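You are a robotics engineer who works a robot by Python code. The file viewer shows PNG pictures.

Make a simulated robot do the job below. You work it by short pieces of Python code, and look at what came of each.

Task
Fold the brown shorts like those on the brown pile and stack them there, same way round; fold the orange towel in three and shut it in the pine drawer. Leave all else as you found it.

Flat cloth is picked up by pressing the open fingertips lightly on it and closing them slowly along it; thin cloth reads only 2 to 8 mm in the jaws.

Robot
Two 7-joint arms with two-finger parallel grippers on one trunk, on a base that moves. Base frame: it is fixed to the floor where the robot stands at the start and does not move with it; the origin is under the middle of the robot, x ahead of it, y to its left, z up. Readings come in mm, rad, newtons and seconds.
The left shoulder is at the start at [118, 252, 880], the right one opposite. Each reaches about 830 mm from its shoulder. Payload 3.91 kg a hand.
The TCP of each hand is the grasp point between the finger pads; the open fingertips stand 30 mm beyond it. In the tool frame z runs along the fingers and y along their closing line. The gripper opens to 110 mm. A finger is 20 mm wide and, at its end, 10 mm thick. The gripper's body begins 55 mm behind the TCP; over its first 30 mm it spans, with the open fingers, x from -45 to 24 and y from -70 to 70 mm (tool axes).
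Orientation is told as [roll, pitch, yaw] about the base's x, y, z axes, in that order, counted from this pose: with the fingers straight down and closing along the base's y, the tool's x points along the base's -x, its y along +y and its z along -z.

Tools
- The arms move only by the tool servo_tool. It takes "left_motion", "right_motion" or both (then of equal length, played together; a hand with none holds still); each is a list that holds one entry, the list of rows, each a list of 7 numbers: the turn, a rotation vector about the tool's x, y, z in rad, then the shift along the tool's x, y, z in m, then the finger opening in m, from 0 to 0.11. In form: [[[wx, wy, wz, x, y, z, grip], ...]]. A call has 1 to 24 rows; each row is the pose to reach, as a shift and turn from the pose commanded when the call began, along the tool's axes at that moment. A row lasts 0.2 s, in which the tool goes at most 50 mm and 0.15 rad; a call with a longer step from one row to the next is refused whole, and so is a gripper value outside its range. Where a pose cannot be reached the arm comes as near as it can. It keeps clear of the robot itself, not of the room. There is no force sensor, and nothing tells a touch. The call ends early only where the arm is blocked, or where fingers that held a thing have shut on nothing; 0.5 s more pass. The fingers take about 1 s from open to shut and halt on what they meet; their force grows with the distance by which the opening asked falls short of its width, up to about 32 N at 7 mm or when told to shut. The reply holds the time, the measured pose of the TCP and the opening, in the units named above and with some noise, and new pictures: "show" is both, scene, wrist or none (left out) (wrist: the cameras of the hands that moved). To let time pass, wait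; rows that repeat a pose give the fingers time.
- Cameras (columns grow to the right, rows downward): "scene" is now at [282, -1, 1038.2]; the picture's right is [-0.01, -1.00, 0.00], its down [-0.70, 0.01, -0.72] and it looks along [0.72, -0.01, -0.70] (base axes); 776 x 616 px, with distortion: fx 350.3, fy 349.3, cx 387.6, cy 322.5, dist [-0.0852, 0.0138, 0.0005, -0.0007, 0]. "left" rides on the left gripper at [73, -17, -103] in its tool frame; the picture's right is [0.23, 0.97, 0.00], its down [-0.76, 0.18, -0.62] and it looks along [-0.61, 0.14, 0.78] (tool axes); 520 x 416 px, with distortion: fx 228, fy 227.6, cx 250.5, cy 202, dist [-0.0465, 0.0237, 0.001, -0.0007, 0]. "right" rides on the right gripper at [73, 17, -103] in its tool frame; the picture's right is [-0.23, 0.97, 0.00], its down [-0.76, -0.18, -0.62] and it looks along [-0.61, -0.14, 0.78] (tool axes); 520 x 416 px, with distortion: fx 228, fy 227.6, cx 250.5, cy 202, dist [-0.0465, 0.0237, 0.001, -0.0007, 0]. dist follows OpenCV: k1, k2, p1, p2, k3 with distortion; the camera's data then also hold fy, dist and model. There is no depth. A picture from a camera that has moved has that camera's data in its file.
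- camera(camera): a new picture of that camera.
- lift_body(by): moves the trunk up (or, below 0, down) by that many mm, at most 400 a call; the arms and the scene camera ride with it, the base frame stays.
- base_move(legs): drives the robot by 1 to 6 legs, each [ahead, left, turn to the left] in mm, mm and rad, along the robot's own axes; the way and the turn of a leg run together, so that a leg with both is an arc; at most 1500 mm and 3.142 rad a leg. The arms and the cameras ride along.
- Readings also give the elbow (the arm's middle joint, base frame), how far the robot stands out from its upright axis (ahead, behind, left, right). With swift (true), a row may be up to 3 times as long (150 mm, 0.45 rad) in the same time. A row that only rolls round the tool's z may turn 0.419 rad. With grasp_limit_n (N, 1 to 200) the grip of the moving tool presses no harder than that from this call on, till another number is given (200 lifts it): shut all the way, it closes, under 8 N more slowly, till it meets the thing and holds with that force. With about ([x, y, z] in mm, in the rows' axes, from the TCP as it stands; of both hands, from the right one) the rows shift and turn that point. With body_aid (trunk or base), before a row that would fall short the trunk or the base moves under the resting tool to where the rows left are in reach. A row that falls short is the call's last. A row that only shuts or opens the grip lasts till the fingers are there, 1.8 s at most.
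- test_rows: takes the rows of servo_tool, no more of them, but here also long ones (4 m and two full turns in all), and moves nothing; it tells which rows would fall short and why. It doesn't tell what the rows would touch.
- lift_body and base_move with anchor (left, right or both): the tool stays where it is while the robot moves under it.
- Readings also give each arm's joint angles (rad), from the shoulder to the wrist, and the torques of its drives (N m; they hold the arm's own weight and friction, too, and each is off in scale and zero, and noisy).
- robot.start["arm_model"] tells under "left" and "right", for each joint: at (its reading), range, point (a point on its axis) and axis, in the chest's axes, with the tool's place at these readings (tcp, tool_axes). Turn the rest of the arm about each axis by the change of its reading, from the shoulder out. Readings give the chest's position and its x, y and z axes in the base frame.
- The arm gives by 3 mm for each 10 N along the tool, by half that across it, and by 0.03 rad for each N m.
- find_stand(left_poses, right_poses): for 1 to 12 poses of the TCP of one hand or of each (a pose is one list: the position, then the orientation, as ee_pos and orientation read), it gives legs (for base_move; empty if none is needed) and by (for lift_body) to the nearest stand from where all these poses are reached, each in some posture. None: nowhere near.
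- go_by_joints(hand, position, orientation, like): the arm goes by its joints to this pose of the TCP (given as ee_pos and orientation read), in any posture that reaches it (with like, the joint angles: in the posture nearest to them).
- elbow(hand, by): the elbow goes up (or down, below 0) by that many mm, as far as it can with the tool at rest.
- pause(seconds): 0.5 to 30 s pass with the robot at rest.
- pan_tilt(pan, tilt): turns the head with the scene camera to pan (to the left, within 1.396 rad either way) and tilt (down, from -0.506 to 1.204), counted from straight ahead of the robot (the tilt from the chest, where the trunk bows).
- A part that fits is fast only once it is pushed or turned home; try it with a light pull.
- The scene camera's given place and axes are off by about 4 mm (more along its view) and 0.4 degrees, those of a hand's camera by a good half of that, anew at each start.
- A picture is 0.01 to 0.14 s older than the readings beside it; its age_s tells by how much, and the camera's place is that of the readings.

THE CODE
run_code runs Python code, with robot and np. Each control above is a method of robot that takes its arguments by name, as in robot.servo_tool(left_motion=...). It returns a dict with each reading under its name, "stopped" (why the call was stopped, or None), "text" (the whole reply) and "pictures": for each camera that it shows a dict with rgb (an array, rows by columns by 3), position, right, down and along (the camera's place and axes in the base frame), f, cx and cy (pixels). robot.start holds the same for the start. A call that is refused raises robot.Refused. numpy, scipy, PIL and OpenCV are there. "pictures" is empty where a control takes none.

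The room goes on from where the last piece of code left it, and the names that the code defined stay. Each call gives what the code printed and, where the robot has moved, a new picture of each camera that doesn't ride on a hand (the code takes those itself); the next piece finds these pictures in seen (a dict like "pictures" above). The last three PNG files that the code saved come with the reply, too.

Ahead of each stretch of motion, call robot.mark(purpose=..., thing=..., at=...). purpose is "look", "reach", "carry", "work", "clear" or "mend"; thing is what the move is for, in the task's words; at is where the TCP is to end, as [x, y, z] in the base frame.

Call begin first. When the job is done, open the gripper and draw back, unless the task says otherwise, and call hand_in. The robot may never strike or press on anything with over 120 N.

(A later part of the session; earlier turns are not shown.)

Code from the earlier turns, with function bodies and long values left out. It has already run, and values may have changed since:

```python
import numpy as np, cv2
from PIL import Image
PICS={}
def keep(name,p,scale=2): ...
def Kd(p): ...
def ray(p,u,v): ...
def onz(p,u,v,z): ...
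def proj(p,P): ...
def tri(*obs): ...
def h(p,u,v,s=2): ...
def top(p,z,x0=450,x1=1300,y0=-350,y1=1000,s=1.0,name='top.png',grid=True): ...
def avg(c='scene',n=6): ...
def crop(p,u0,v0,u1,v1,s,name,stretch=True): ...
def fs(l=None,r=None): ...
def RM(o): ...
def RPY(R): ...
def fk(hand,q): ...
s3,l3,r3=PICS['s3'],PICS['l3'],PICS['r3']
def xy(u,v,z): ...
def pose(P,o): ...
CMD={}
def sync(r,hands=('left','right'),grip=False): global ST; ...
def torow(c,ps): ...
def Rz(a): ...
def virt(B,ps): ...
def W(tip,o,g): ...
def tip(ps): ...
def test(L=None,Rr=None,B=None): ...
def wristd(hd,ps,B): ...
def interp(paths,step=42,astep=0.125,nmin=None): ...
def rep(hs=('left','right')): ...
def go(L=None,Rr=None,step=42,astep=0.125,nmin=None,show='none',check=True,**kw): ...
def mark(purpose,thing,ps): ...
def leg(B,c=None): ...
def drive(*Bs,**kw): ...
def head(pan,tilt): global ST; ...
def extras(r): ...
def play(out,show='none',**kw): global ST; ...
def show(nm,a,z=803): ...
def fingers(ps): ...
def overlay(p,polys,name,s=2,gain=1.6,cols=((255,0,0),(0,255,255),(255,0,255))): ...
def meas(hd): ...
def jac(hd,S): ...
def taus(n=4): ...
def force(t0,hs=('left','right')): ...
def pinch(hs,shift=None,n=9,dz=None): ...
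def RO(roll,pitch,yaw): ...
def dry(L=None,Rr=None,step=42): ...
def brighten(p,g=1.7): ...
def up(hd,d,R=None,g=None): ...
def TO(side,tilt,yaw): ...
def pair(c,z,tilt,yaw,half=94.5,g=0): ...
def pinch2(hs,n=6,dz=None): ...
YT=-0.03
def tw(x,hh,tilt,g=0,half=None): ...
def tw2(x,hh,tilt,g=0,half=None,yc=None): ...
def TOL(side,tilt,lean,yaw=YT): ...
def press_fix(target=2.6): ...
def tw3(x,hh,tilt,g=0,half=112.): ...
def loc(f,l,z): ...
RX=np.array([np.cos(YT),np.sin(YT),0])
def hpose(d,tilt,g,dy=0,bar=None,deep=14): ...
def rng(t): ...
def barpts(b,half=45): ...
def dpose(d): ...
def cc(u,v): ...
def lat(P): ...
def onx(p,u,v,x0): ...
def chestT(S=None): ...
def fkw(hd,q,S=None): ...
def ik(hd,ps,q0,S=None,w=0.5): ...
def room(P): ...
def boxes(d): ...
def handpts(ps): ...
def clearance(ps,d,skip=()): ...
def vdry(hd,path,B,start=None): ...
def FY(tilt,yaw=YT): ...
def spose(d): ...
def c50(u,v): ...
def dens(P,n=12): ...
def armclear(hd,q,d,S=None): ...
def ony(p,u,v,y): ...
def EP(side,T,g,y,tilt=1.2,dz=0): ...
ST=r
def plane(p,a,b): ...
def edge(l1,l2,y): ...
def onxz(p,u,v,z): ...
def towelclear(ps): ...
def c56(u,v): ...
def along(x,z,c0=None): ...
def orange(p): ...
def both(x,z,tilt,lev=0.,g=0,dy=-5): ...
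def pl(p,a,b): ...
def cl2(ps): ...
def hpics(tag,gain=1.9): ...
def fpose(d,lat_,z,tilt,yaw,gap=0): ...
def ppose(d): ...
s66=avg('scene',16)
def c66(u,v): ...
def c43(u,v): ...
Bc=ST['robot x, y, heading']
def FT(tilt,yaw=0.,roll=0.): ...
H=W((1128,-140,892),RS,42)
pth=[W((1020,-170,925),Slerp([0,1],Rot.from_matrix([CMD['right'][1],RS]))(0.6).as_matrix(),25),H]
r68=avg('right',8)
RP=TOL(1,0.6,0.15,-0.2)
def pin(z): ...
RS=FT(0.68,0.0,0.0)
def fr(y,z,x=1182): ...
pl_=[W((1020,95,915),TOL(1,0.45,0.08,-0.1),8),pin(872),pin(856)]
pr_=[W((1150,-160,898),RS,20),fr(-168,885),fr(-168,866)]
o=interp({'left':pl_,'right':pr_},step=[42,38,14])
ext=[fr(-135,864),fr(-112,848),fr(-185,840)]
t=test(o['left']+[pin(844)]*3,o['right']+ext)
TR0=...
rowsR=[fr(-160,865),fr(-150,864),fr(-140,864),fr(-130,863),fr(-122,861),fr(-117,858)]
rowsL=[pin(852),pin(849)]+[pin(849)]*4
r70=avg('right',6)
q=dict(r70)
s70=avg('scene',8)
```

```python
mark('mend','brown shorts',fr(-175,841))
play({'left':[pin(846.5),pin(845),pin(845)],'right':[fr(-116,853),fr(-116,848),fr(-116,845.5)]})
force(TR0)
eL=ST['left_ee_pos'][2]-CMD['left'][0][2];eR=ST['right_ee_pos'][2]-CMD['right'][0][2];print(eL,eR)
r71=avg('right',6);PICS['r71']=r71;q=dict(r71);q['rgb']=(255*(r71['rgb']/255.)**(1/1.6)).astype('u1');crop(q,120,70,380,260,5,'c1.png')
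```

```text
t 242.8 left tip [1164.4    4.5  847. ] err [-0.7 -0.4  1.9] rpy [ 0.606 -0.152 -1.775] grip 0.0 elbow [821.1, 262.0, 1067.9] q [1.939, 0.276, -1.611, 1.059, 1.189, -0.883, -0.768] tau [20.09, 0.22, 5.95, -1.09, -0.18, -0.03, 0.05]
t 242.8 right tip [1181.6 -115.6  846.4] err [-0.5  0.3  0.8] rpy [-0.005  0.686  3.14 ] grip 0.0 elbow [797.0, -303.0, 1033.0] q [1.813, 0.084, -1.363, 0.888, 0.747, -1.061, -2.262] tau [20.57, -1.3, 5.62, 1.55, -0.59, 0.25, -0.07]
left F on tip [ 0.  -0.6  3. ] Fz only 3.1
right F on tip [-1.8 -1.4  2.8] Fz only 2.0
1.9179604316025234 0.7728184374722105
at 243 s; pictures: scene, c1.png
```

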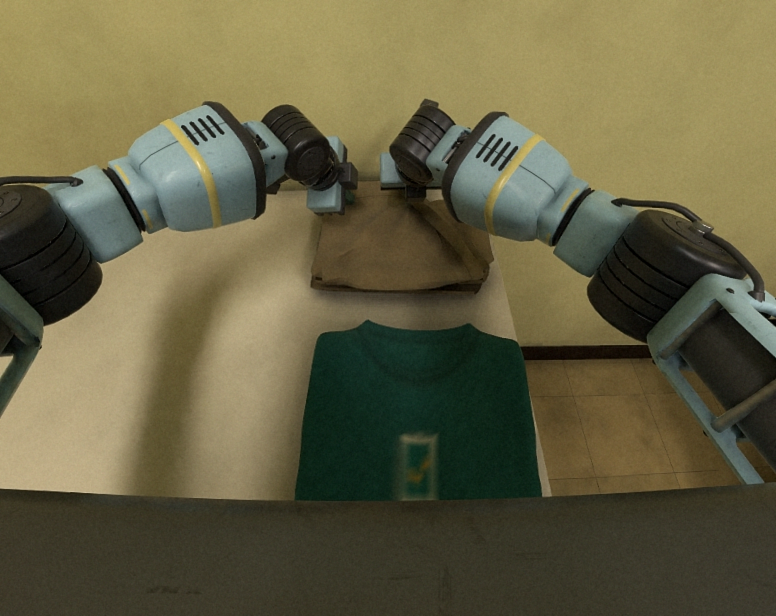

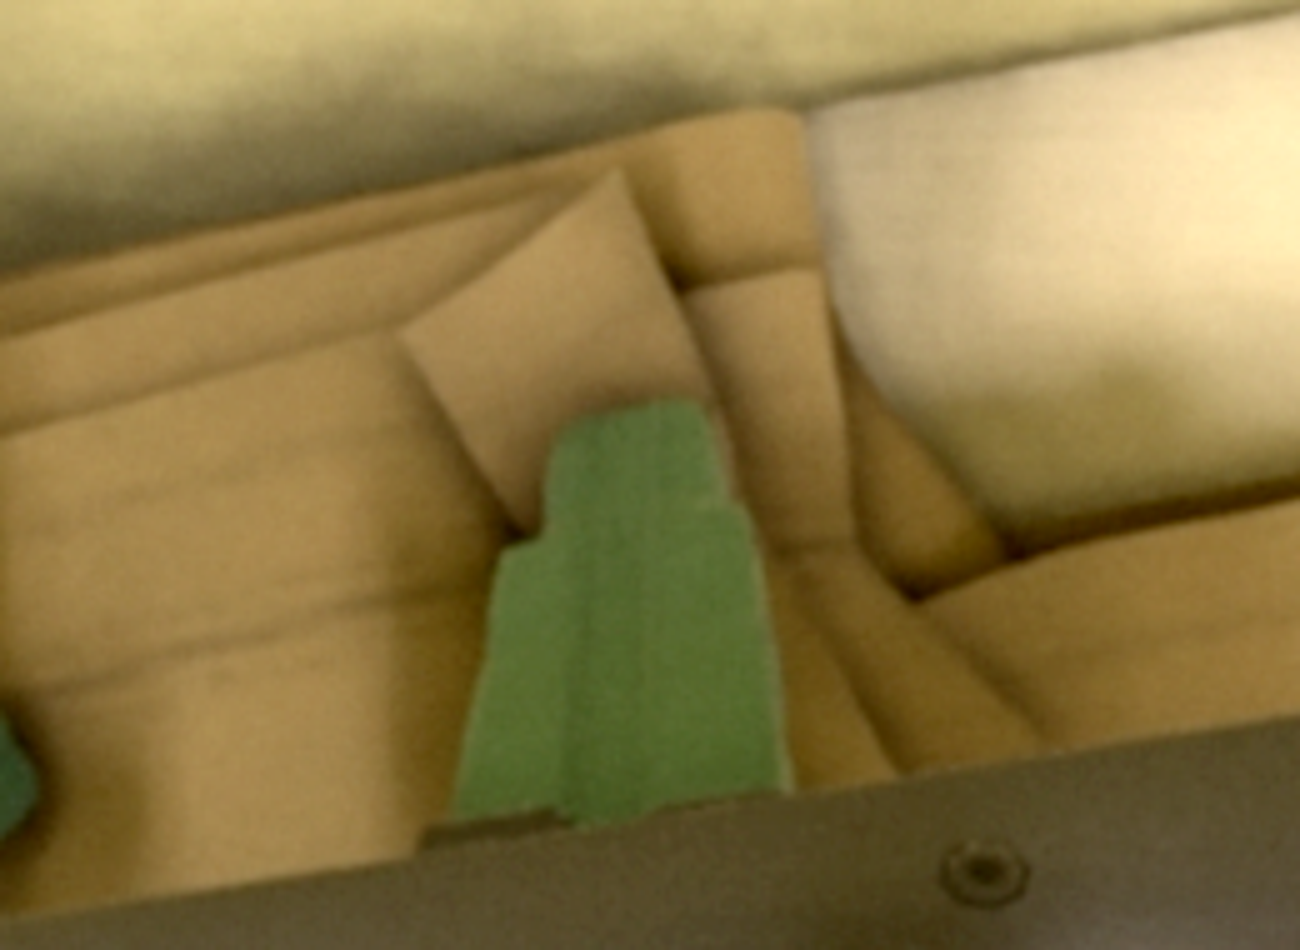

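```python
rowsR=[fr(y,z) for y,z in [(-119,845),(-126,844.5),(-135,843.5),(-144,842.5),(-153,841.5),(-162,840.5),(-170,840),(-176,840)]]
mark('mend','brown shorts',rowsR[-1])
play({'left':[pin(843.5)]*len(rowsR),'right':rowsR})
r72=avg('right',6);PICS['r72']=r72;q=dict(r72);q['rgb']=(255*(r72['rgb']/255.)**(1/1.6)).astype('u1');crop(q,20,70,400,260,4,'c1.png')
s72=avg('scene',8);PICS['s72']=s72;crop(s72,300,130,520,310,6,'c2.png')
```

```text
t 244.8 left tip [1165.1    4.7  846.8] err [-0.  -0.2  3.2] rpy [ 0.605 -0.152 -1.773] grip 0.0 elbow [821.0, 261.0, 1068.0] q [1.937, 0.274, -1.611, 1.054, 1.19, -0.881, -0.771] tau [19.24, -0.56, 5.21, -1.49, -0.19, 0.09, -0.01]
t 244.8 right tip [1181.6 -175.8  840.5] err [-0.5  0.1  0.4] rpy [-0.005  0.686  3.141] grip 0.0 elbow [790.0, -353.0, 1030.0] q [1.801, 0.236, -1.377, 1.0, 0.787, -1.031, -2.293] tau [21.78, -0.61, 6.88, 1.47, -0.49, 0.36, -0.15]
at 245 s; pictures: scene, c1.png, c2.png
```

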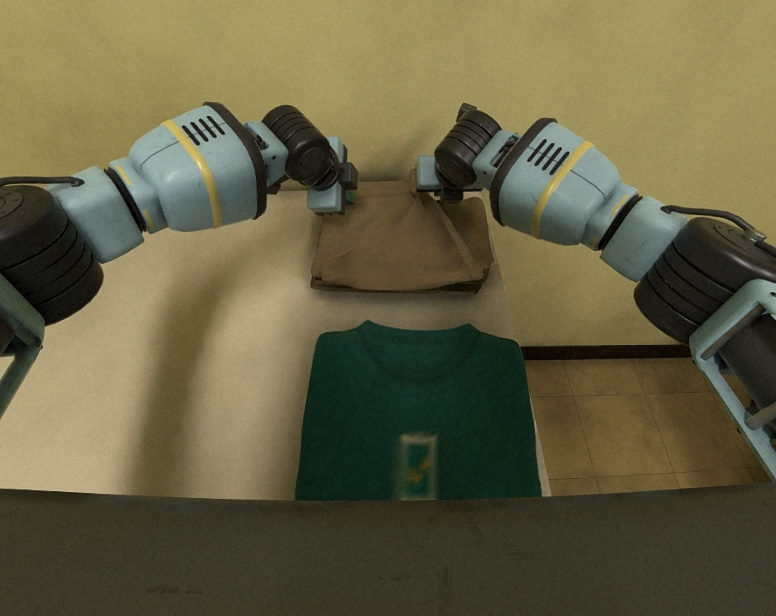

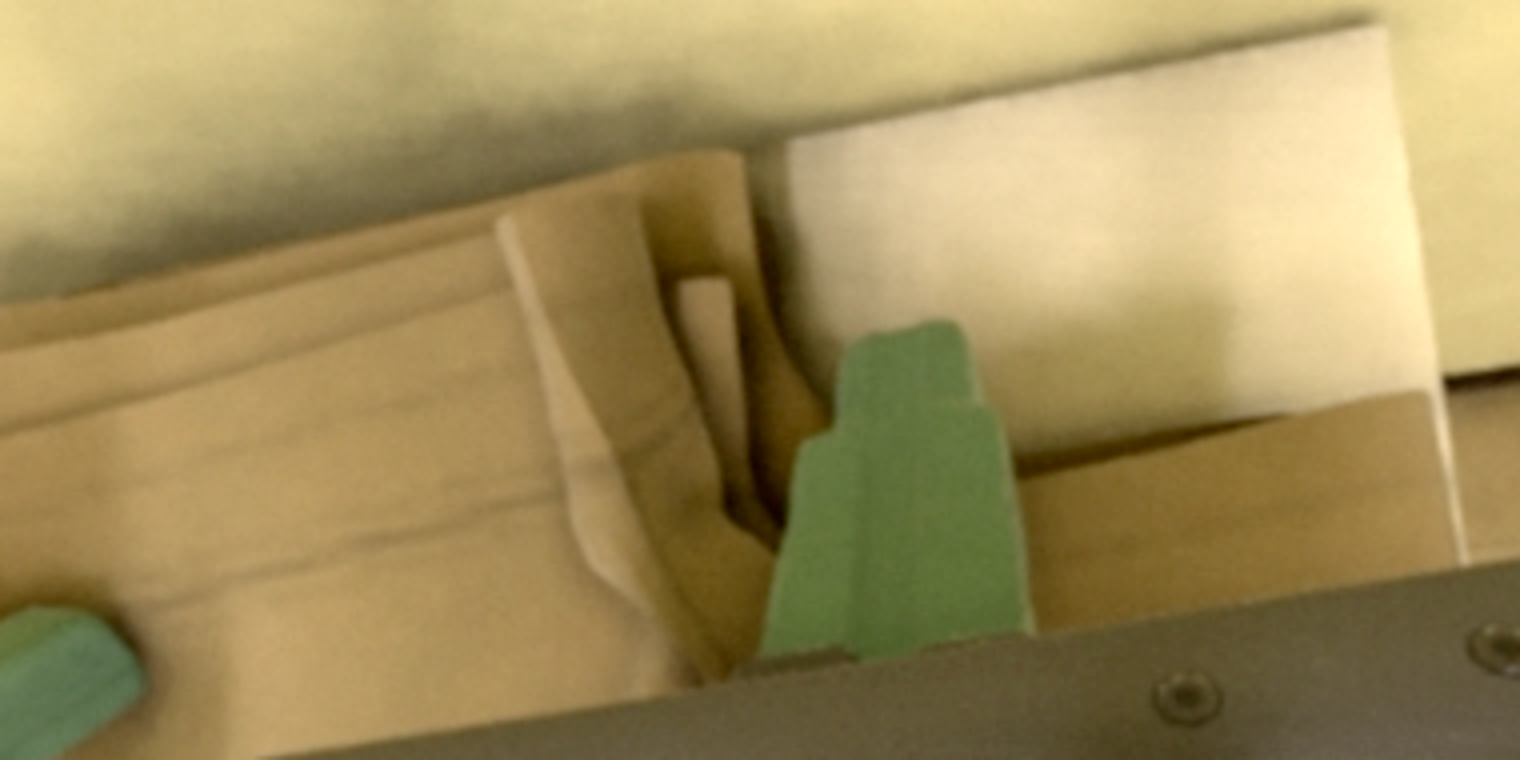

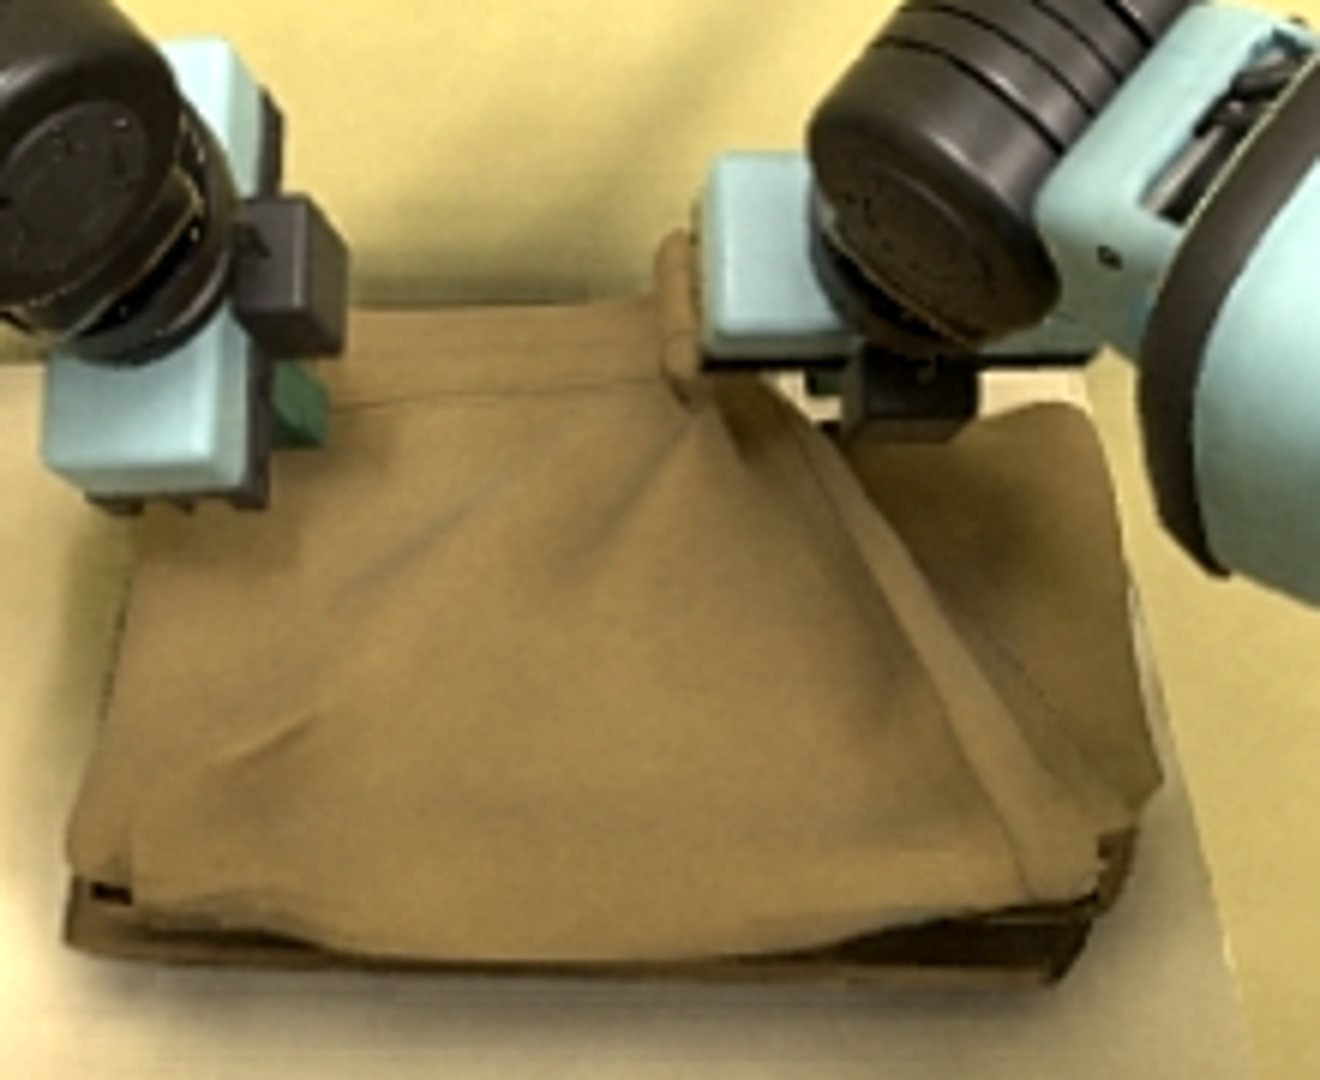

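```python
RS=FT(0.70,0.0,0.0)
over=[fr(-178,868,1181),fr(-150,890,1180),fr(-108,886,1182),fr(-96,862,1186),fr(-96,846,1187)]
oo=interp({'right':over},step=[30,34,36,26,12])['right']
iron=[fr(y,z,1187) for y,z in [(-97,841),(-103,840.5),(-113,841),(-124,841),(-135,840.5),(-146,839.5),(-156,837.5),(-166,835)]]
t=test(None,oo+iron);print(t,wristd('right',iron[0],Bc))
if 'every row' in t:
    mark('mend','brown shorts',iron[-1])
    play({'right':oo+iron[:1]})
    e=ST['right_ee_pos'][2]-CMD['right'][0][2];print('press',e)
    r73=avg('right',4);q=dict(r73);q['rgb']=(255*(r73['rgb']/255.)**(1/1.6)).astype('u1');crop(q,100,70,420,260,4,'c1.png')
```

```text
every row is in reach 614
t 247.1 right tip [1186.4  -96.7  841.7] err [-0.7  0.1  0.7] rpy [-0.005  0.703  3.142] grip 0.0 elbow [797.0, -280.1, 1033.0] q [1.813, 0.017, -1.379, 0.803, 0.731, -1.021, -2.253] tau [20.56, -1.06, 5.38, 1.0, -0.52, 0.08, -0.13]
press 0.6547343814653459
at 247 s; pictures: scene, c1.png
```

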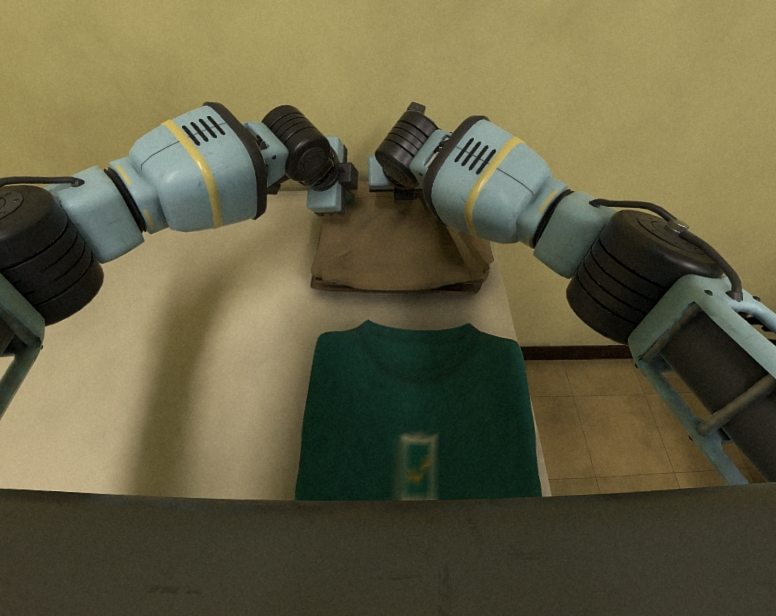

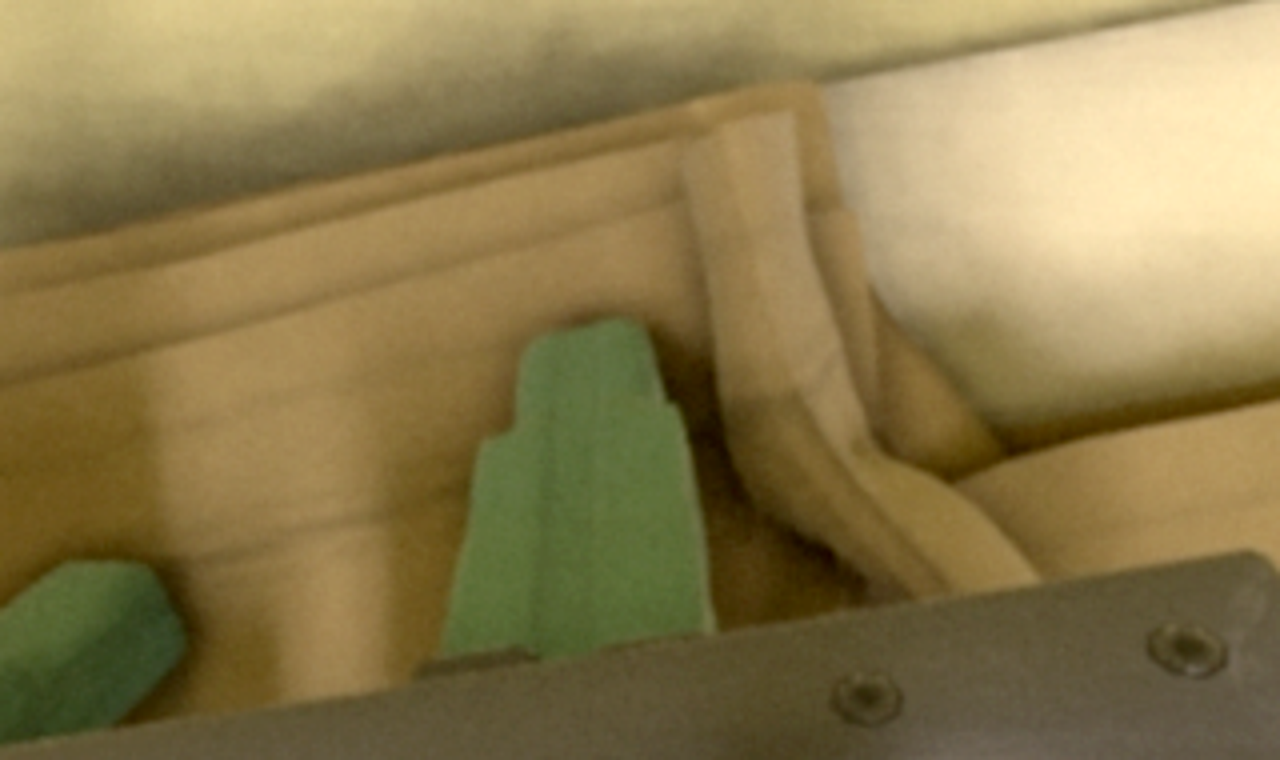

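```python
iron=[fr(y,z,1187) for y,z in [(-102,839.5),(-111,839),(-121,839),(-131,839),(-141,838.5),(-150,837.5),(-158,835.5),(-166,833)]]
mark('mend','brown shorts',iron[-1])
play({'right':iron})
r74=avg('right',6);PICS['r74']=r74;q=dict(r74);q['rgb']=(255*(r74['rgb']/255.)**(1/1.6)).astype('u1');crop(q,20,70,400,260,4,'c1.png')
s74=avg('scene',8);PICS['s74']=s74;crop(s74,300,130,520,310,6,'c2.png')
```

```text
t 249.0 right tip [1186.5 -164.   836.9] err [-0.7  1.7  3.8] rpy [-0.011  0.709  3.14 ] grip 0.0 elbow [791.0, -341.1, 1025.0] q [1.782, 0.201, -1.356, 0.962, 0.745, -1.009, -2.288] tau [16.69, 1.96, 4.79, -0.33, -0.45, -0.63, -0.21]
at 249 s; pictures: scene, c1.png, c2.png
```

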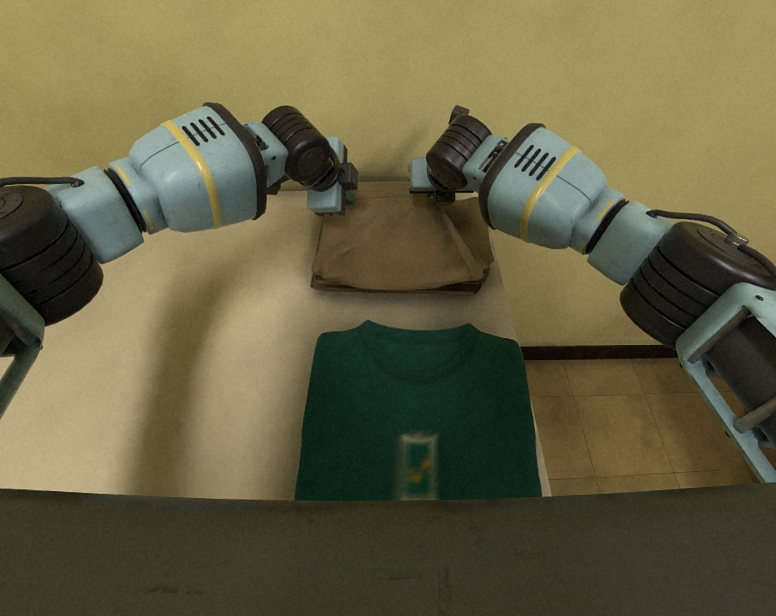

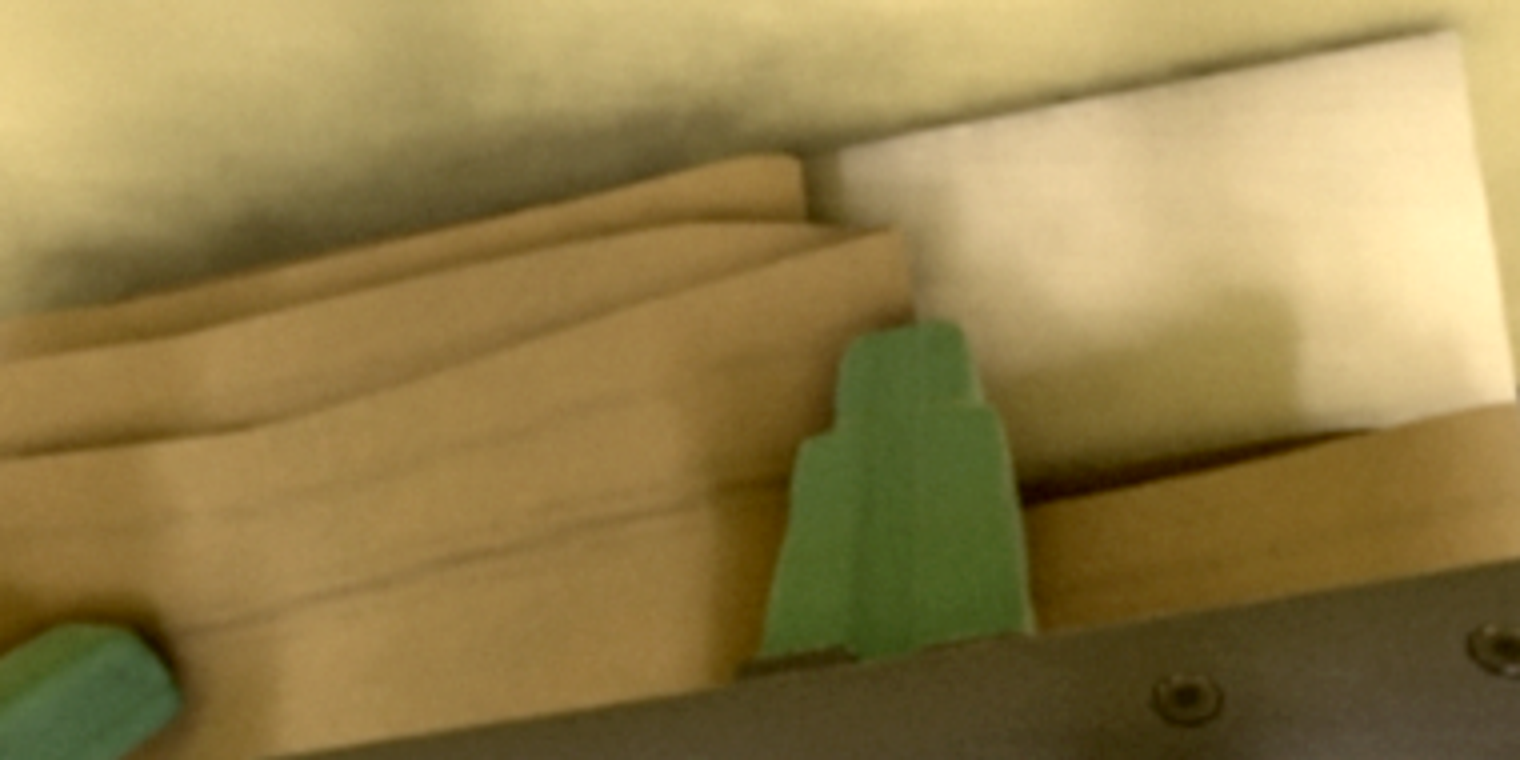

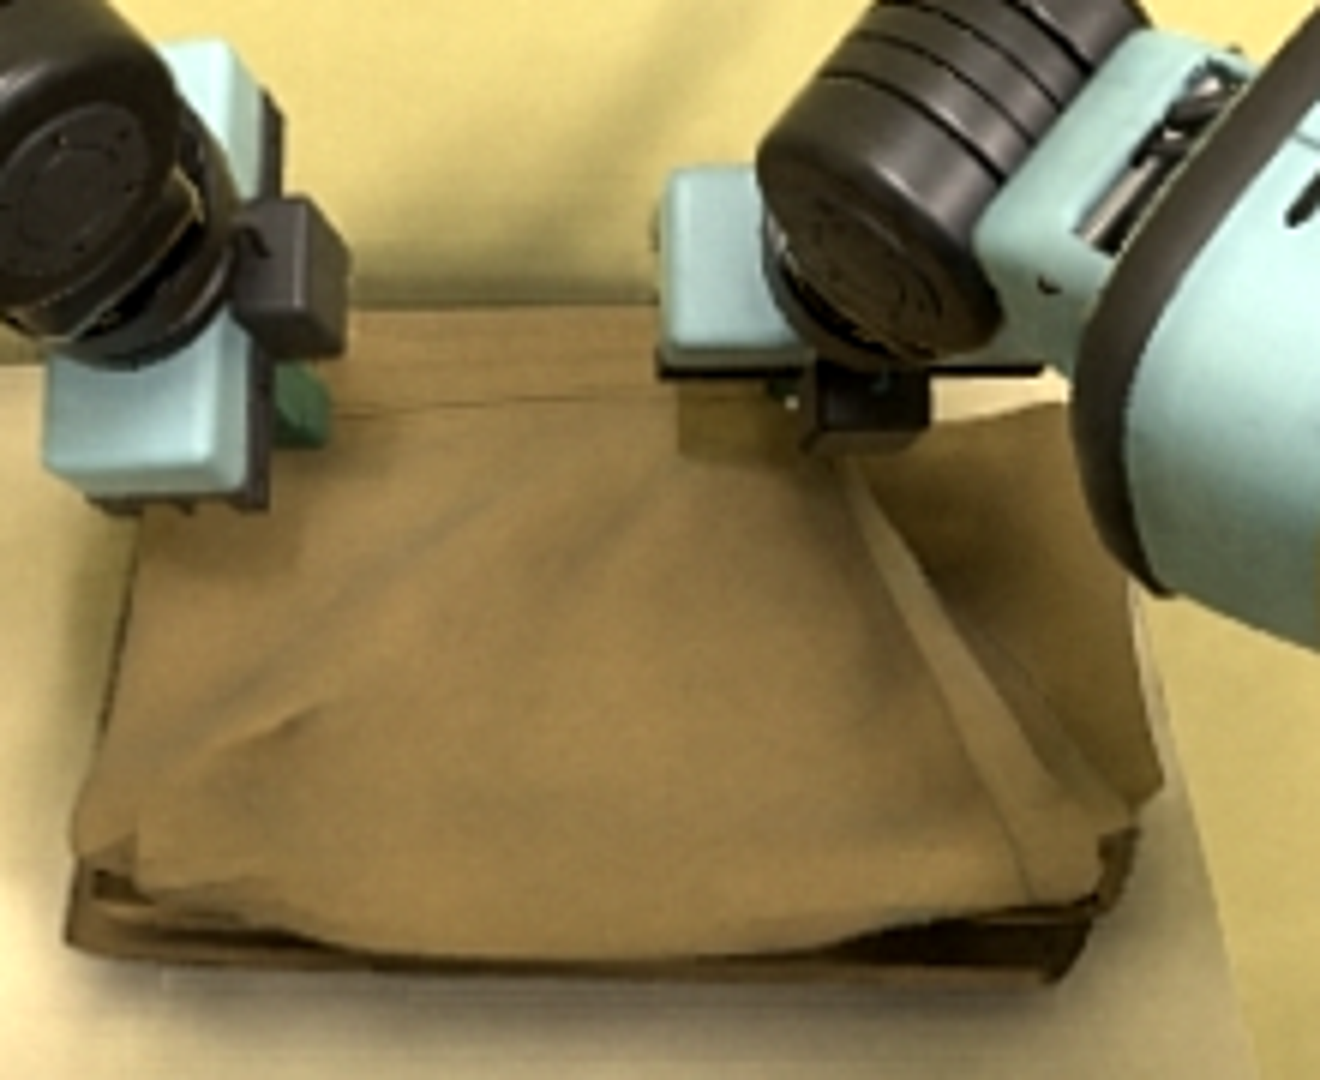

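```python
pr_=[fr(-165,850,1187),fr(-172,880,1178),W((1090,-230,925),FT(0.65,-0.1),45),W((930,-300,960),FT(0.55,-0.25),80)]
pl_=[pin(845),W((1162,7,870),RP,0),W((1080,85,920),TOL(1,0.55,0.12,-0.15),45),W((920,190,955),TOL(1,0.45,0.05,YT),80)]
o=interp({'left':pl_,'right':pr_},step=[10,22,42,45])
print(min(clearance(a,0) for a in o['left']),min(clearance(a,0) for a in o['right']))
t=test(o['left'],o['right']);print(t)
if 'every row' in t:
    mark('clear','brown shorts',pr_[-1])
    play(o)
    s75=avg('scene',14);PICS['s75']=s75;crop(s75,300,150,520,310,6,'c1.png')
    top(s75,845,940,1280,-280,100,3,'top.png')
    l75=avg('left',5);PICS['l75']=l75;overlay(l75,[],'l75.png',s=3,gain=1.5)
```

```text
(36, 'table') (33, 'table')
every row is in reach
t 251.7 left tip [920.1 189.6 955.9] err [ 0.  -0.4  0.9] rpy [ 0.452 -0.049 -1.602] grip 79.9 elbow [690.9, 480.9, 1141.0] q [2.218, 1.059, -1.606, 2.239, 1.279, -1.393, -0.339] tau [13.07, -0.93, 6.98, -1.89, -0.36, -0.16, 0.02]
t 251.7 right tip [ 928.6 -300.3  960.2] err [-1.5 -0.4  0.1] rpy [0.    0.555 2.897] grip 79.9 elbow [687.1, -544.1, 1077.0] q [1.862, 0.904, -1.216, 2.194, 1.019, -1.712, -1.777] tau [13.32, 0.48, 7.7, -0.85, -0.6, -0.03, -0.13]
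at 252 s; pictures: scene, c1.png, top.png, l75.png
```

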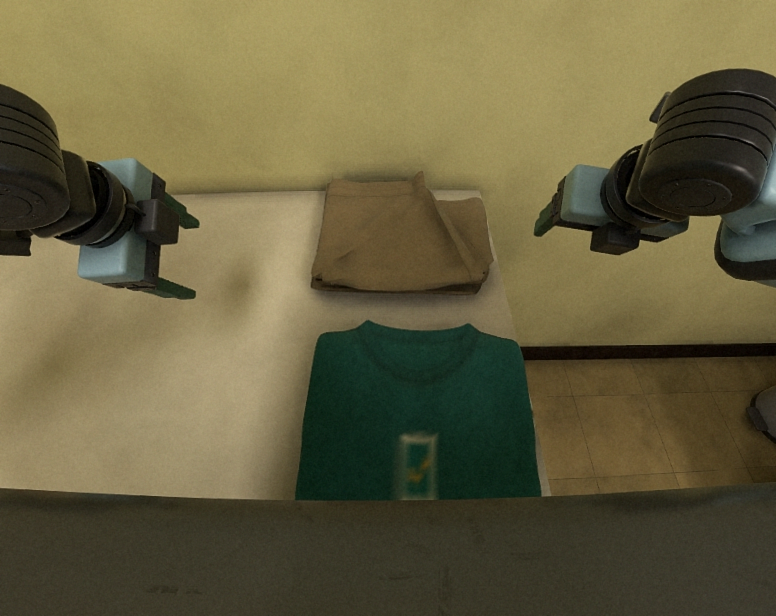

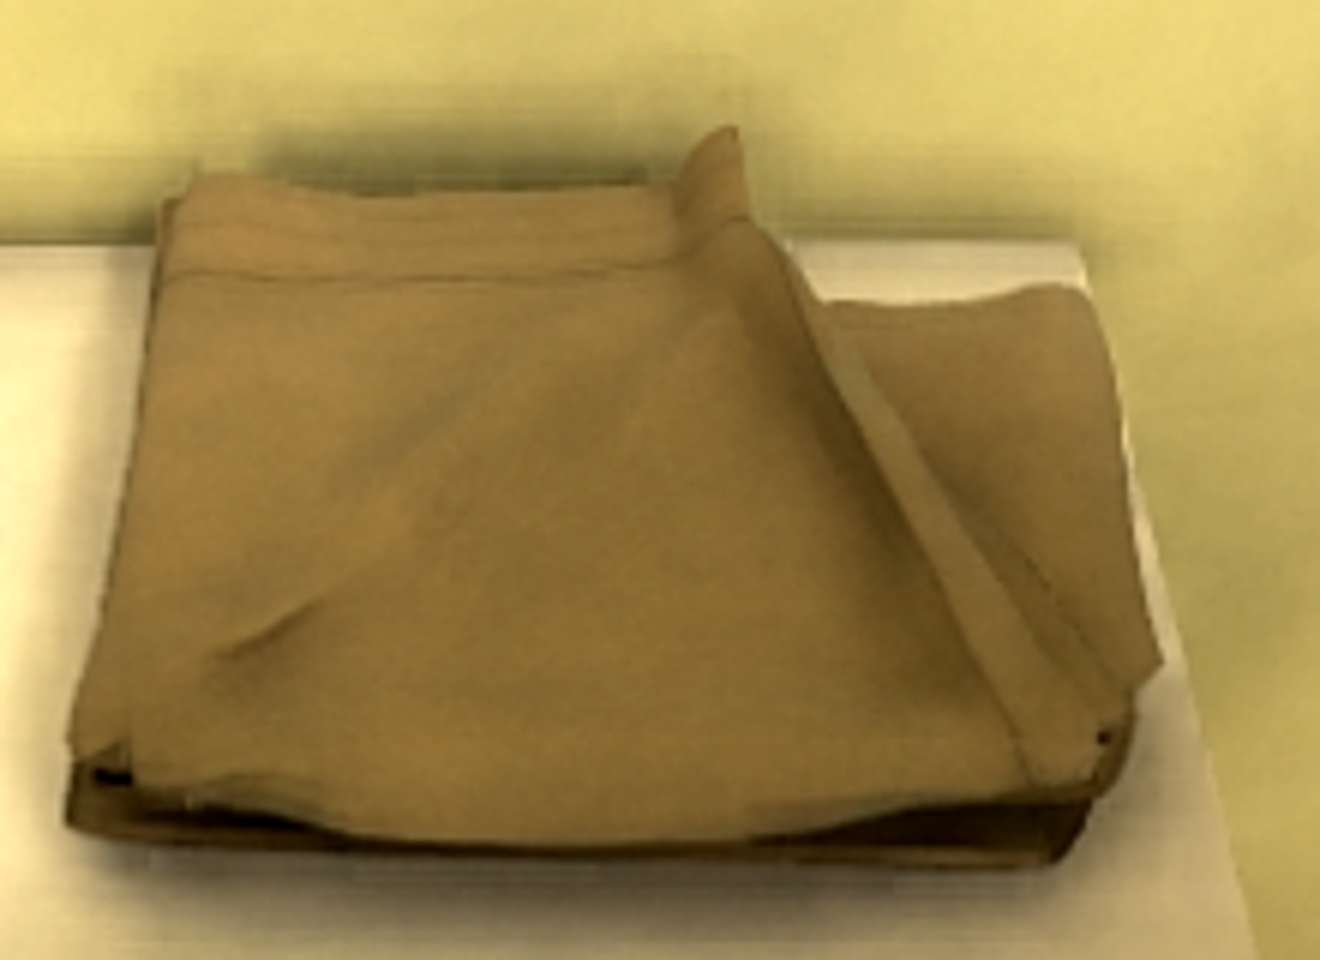

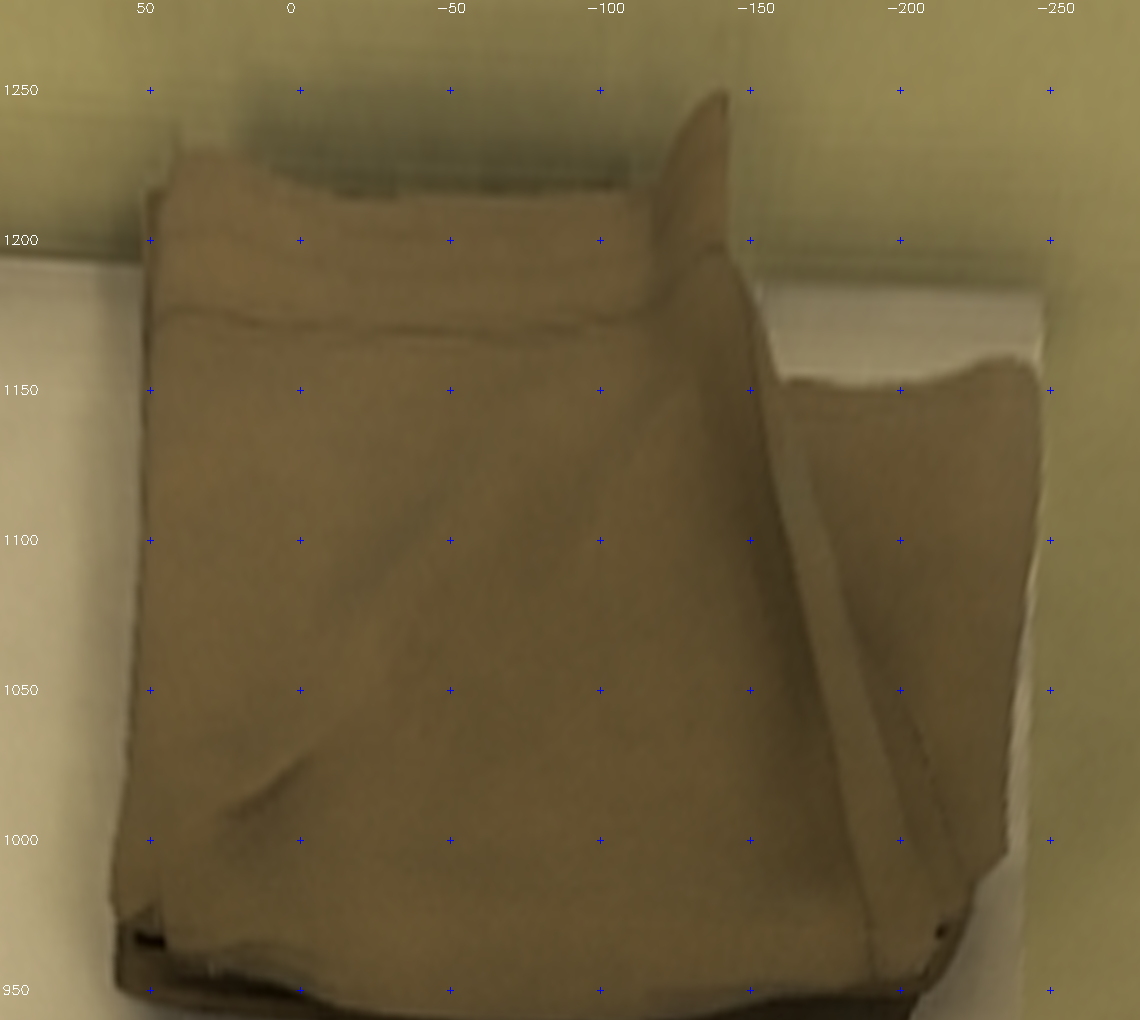

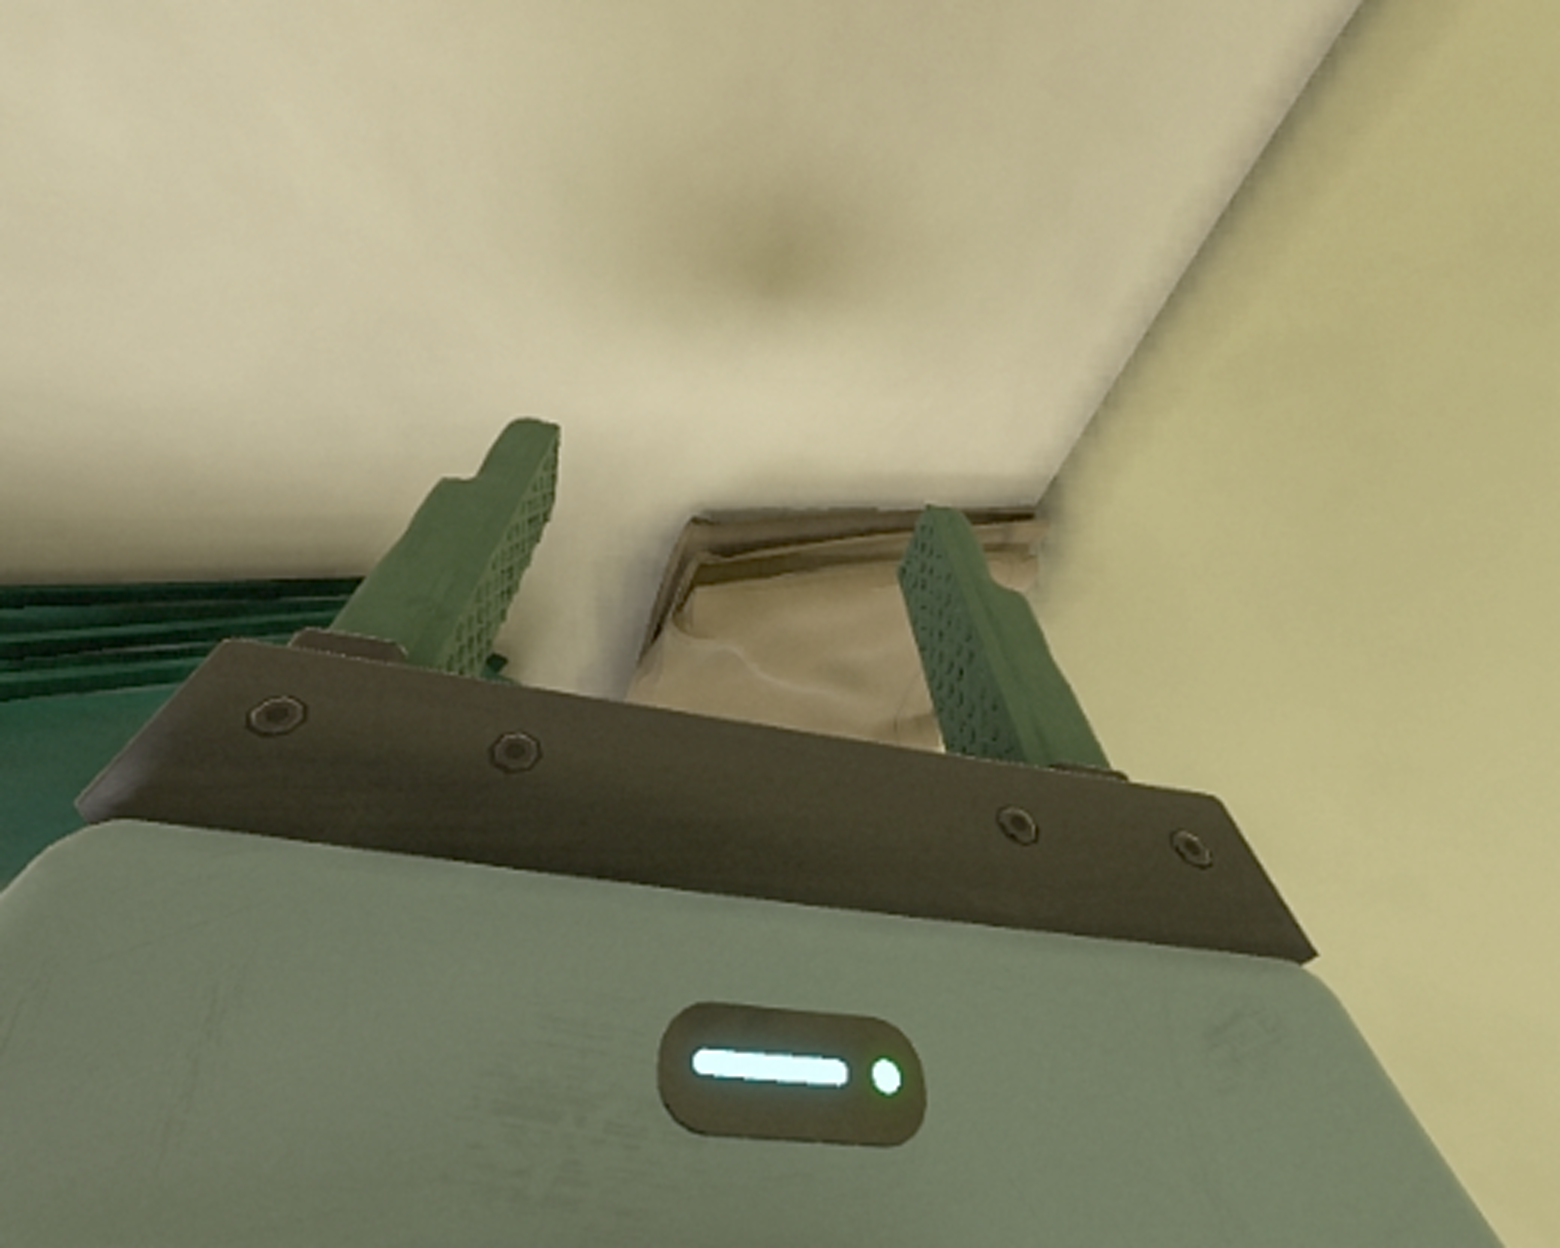

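```python
def c75(u,v): return (s75,300+(u+.5)/6-.5,150+(v+.5)/6-.5)
xe=np.array([1214,-130,0])@RX
print('corner',onx(*c75(735,125),xe).round(),'band',onx(*c75(600,186),xe).round())
r75=avg('right',5);overlay(r75,[],'r75.png',s=2,gain=1.5)
a=top(s3,832,900,1300,-300,120,2,None);b=top(s75,840,900,1300,-300,120,2,None)
Image.fromarray(np.hstack([a,b])).save('cmp.png')
a=top(s3,852,480,940,-300,120,2,None);b=top(s66,852,480,940,-300,120,2,None)
Image.fromarray(np.hstack([a,b])).save('cmp2.png')
rep()
```

```text
corner [1214. -137.  869.] band [1215.  -94.  846.]
t 251.7 left tip [920.1 189.6 955.9] err [ 0.  -0.4  0.9] rpy [ 0.452 -0.049 -1.602] grip 79.9 elbow [690.9, 480.9, 1141.0] q [2.218, 1.059, -1.606, 2.239, 1.279, -1.393, -0.339] tau [13.07, -0.93, 6.98, -1.89, -0.36, -0.16, 0.02]
t 251.7 right tip [ 928.6 -300.3  960.2] err [-1.5 -0.4  0.1] rpy [0.    0.555 2.897] grip 79.9 elbow [687.1, -544.1, 1077.0] q [1.862, 0.904, -1.216, 2.194, 1.019, -1.712, -1.777] tau [13.32, 0.48, 7.7, -0.85, -0.6, -0.03, -0.13]
at 252 s; pictures: r75.png, cmp.png, cmp2.png
```

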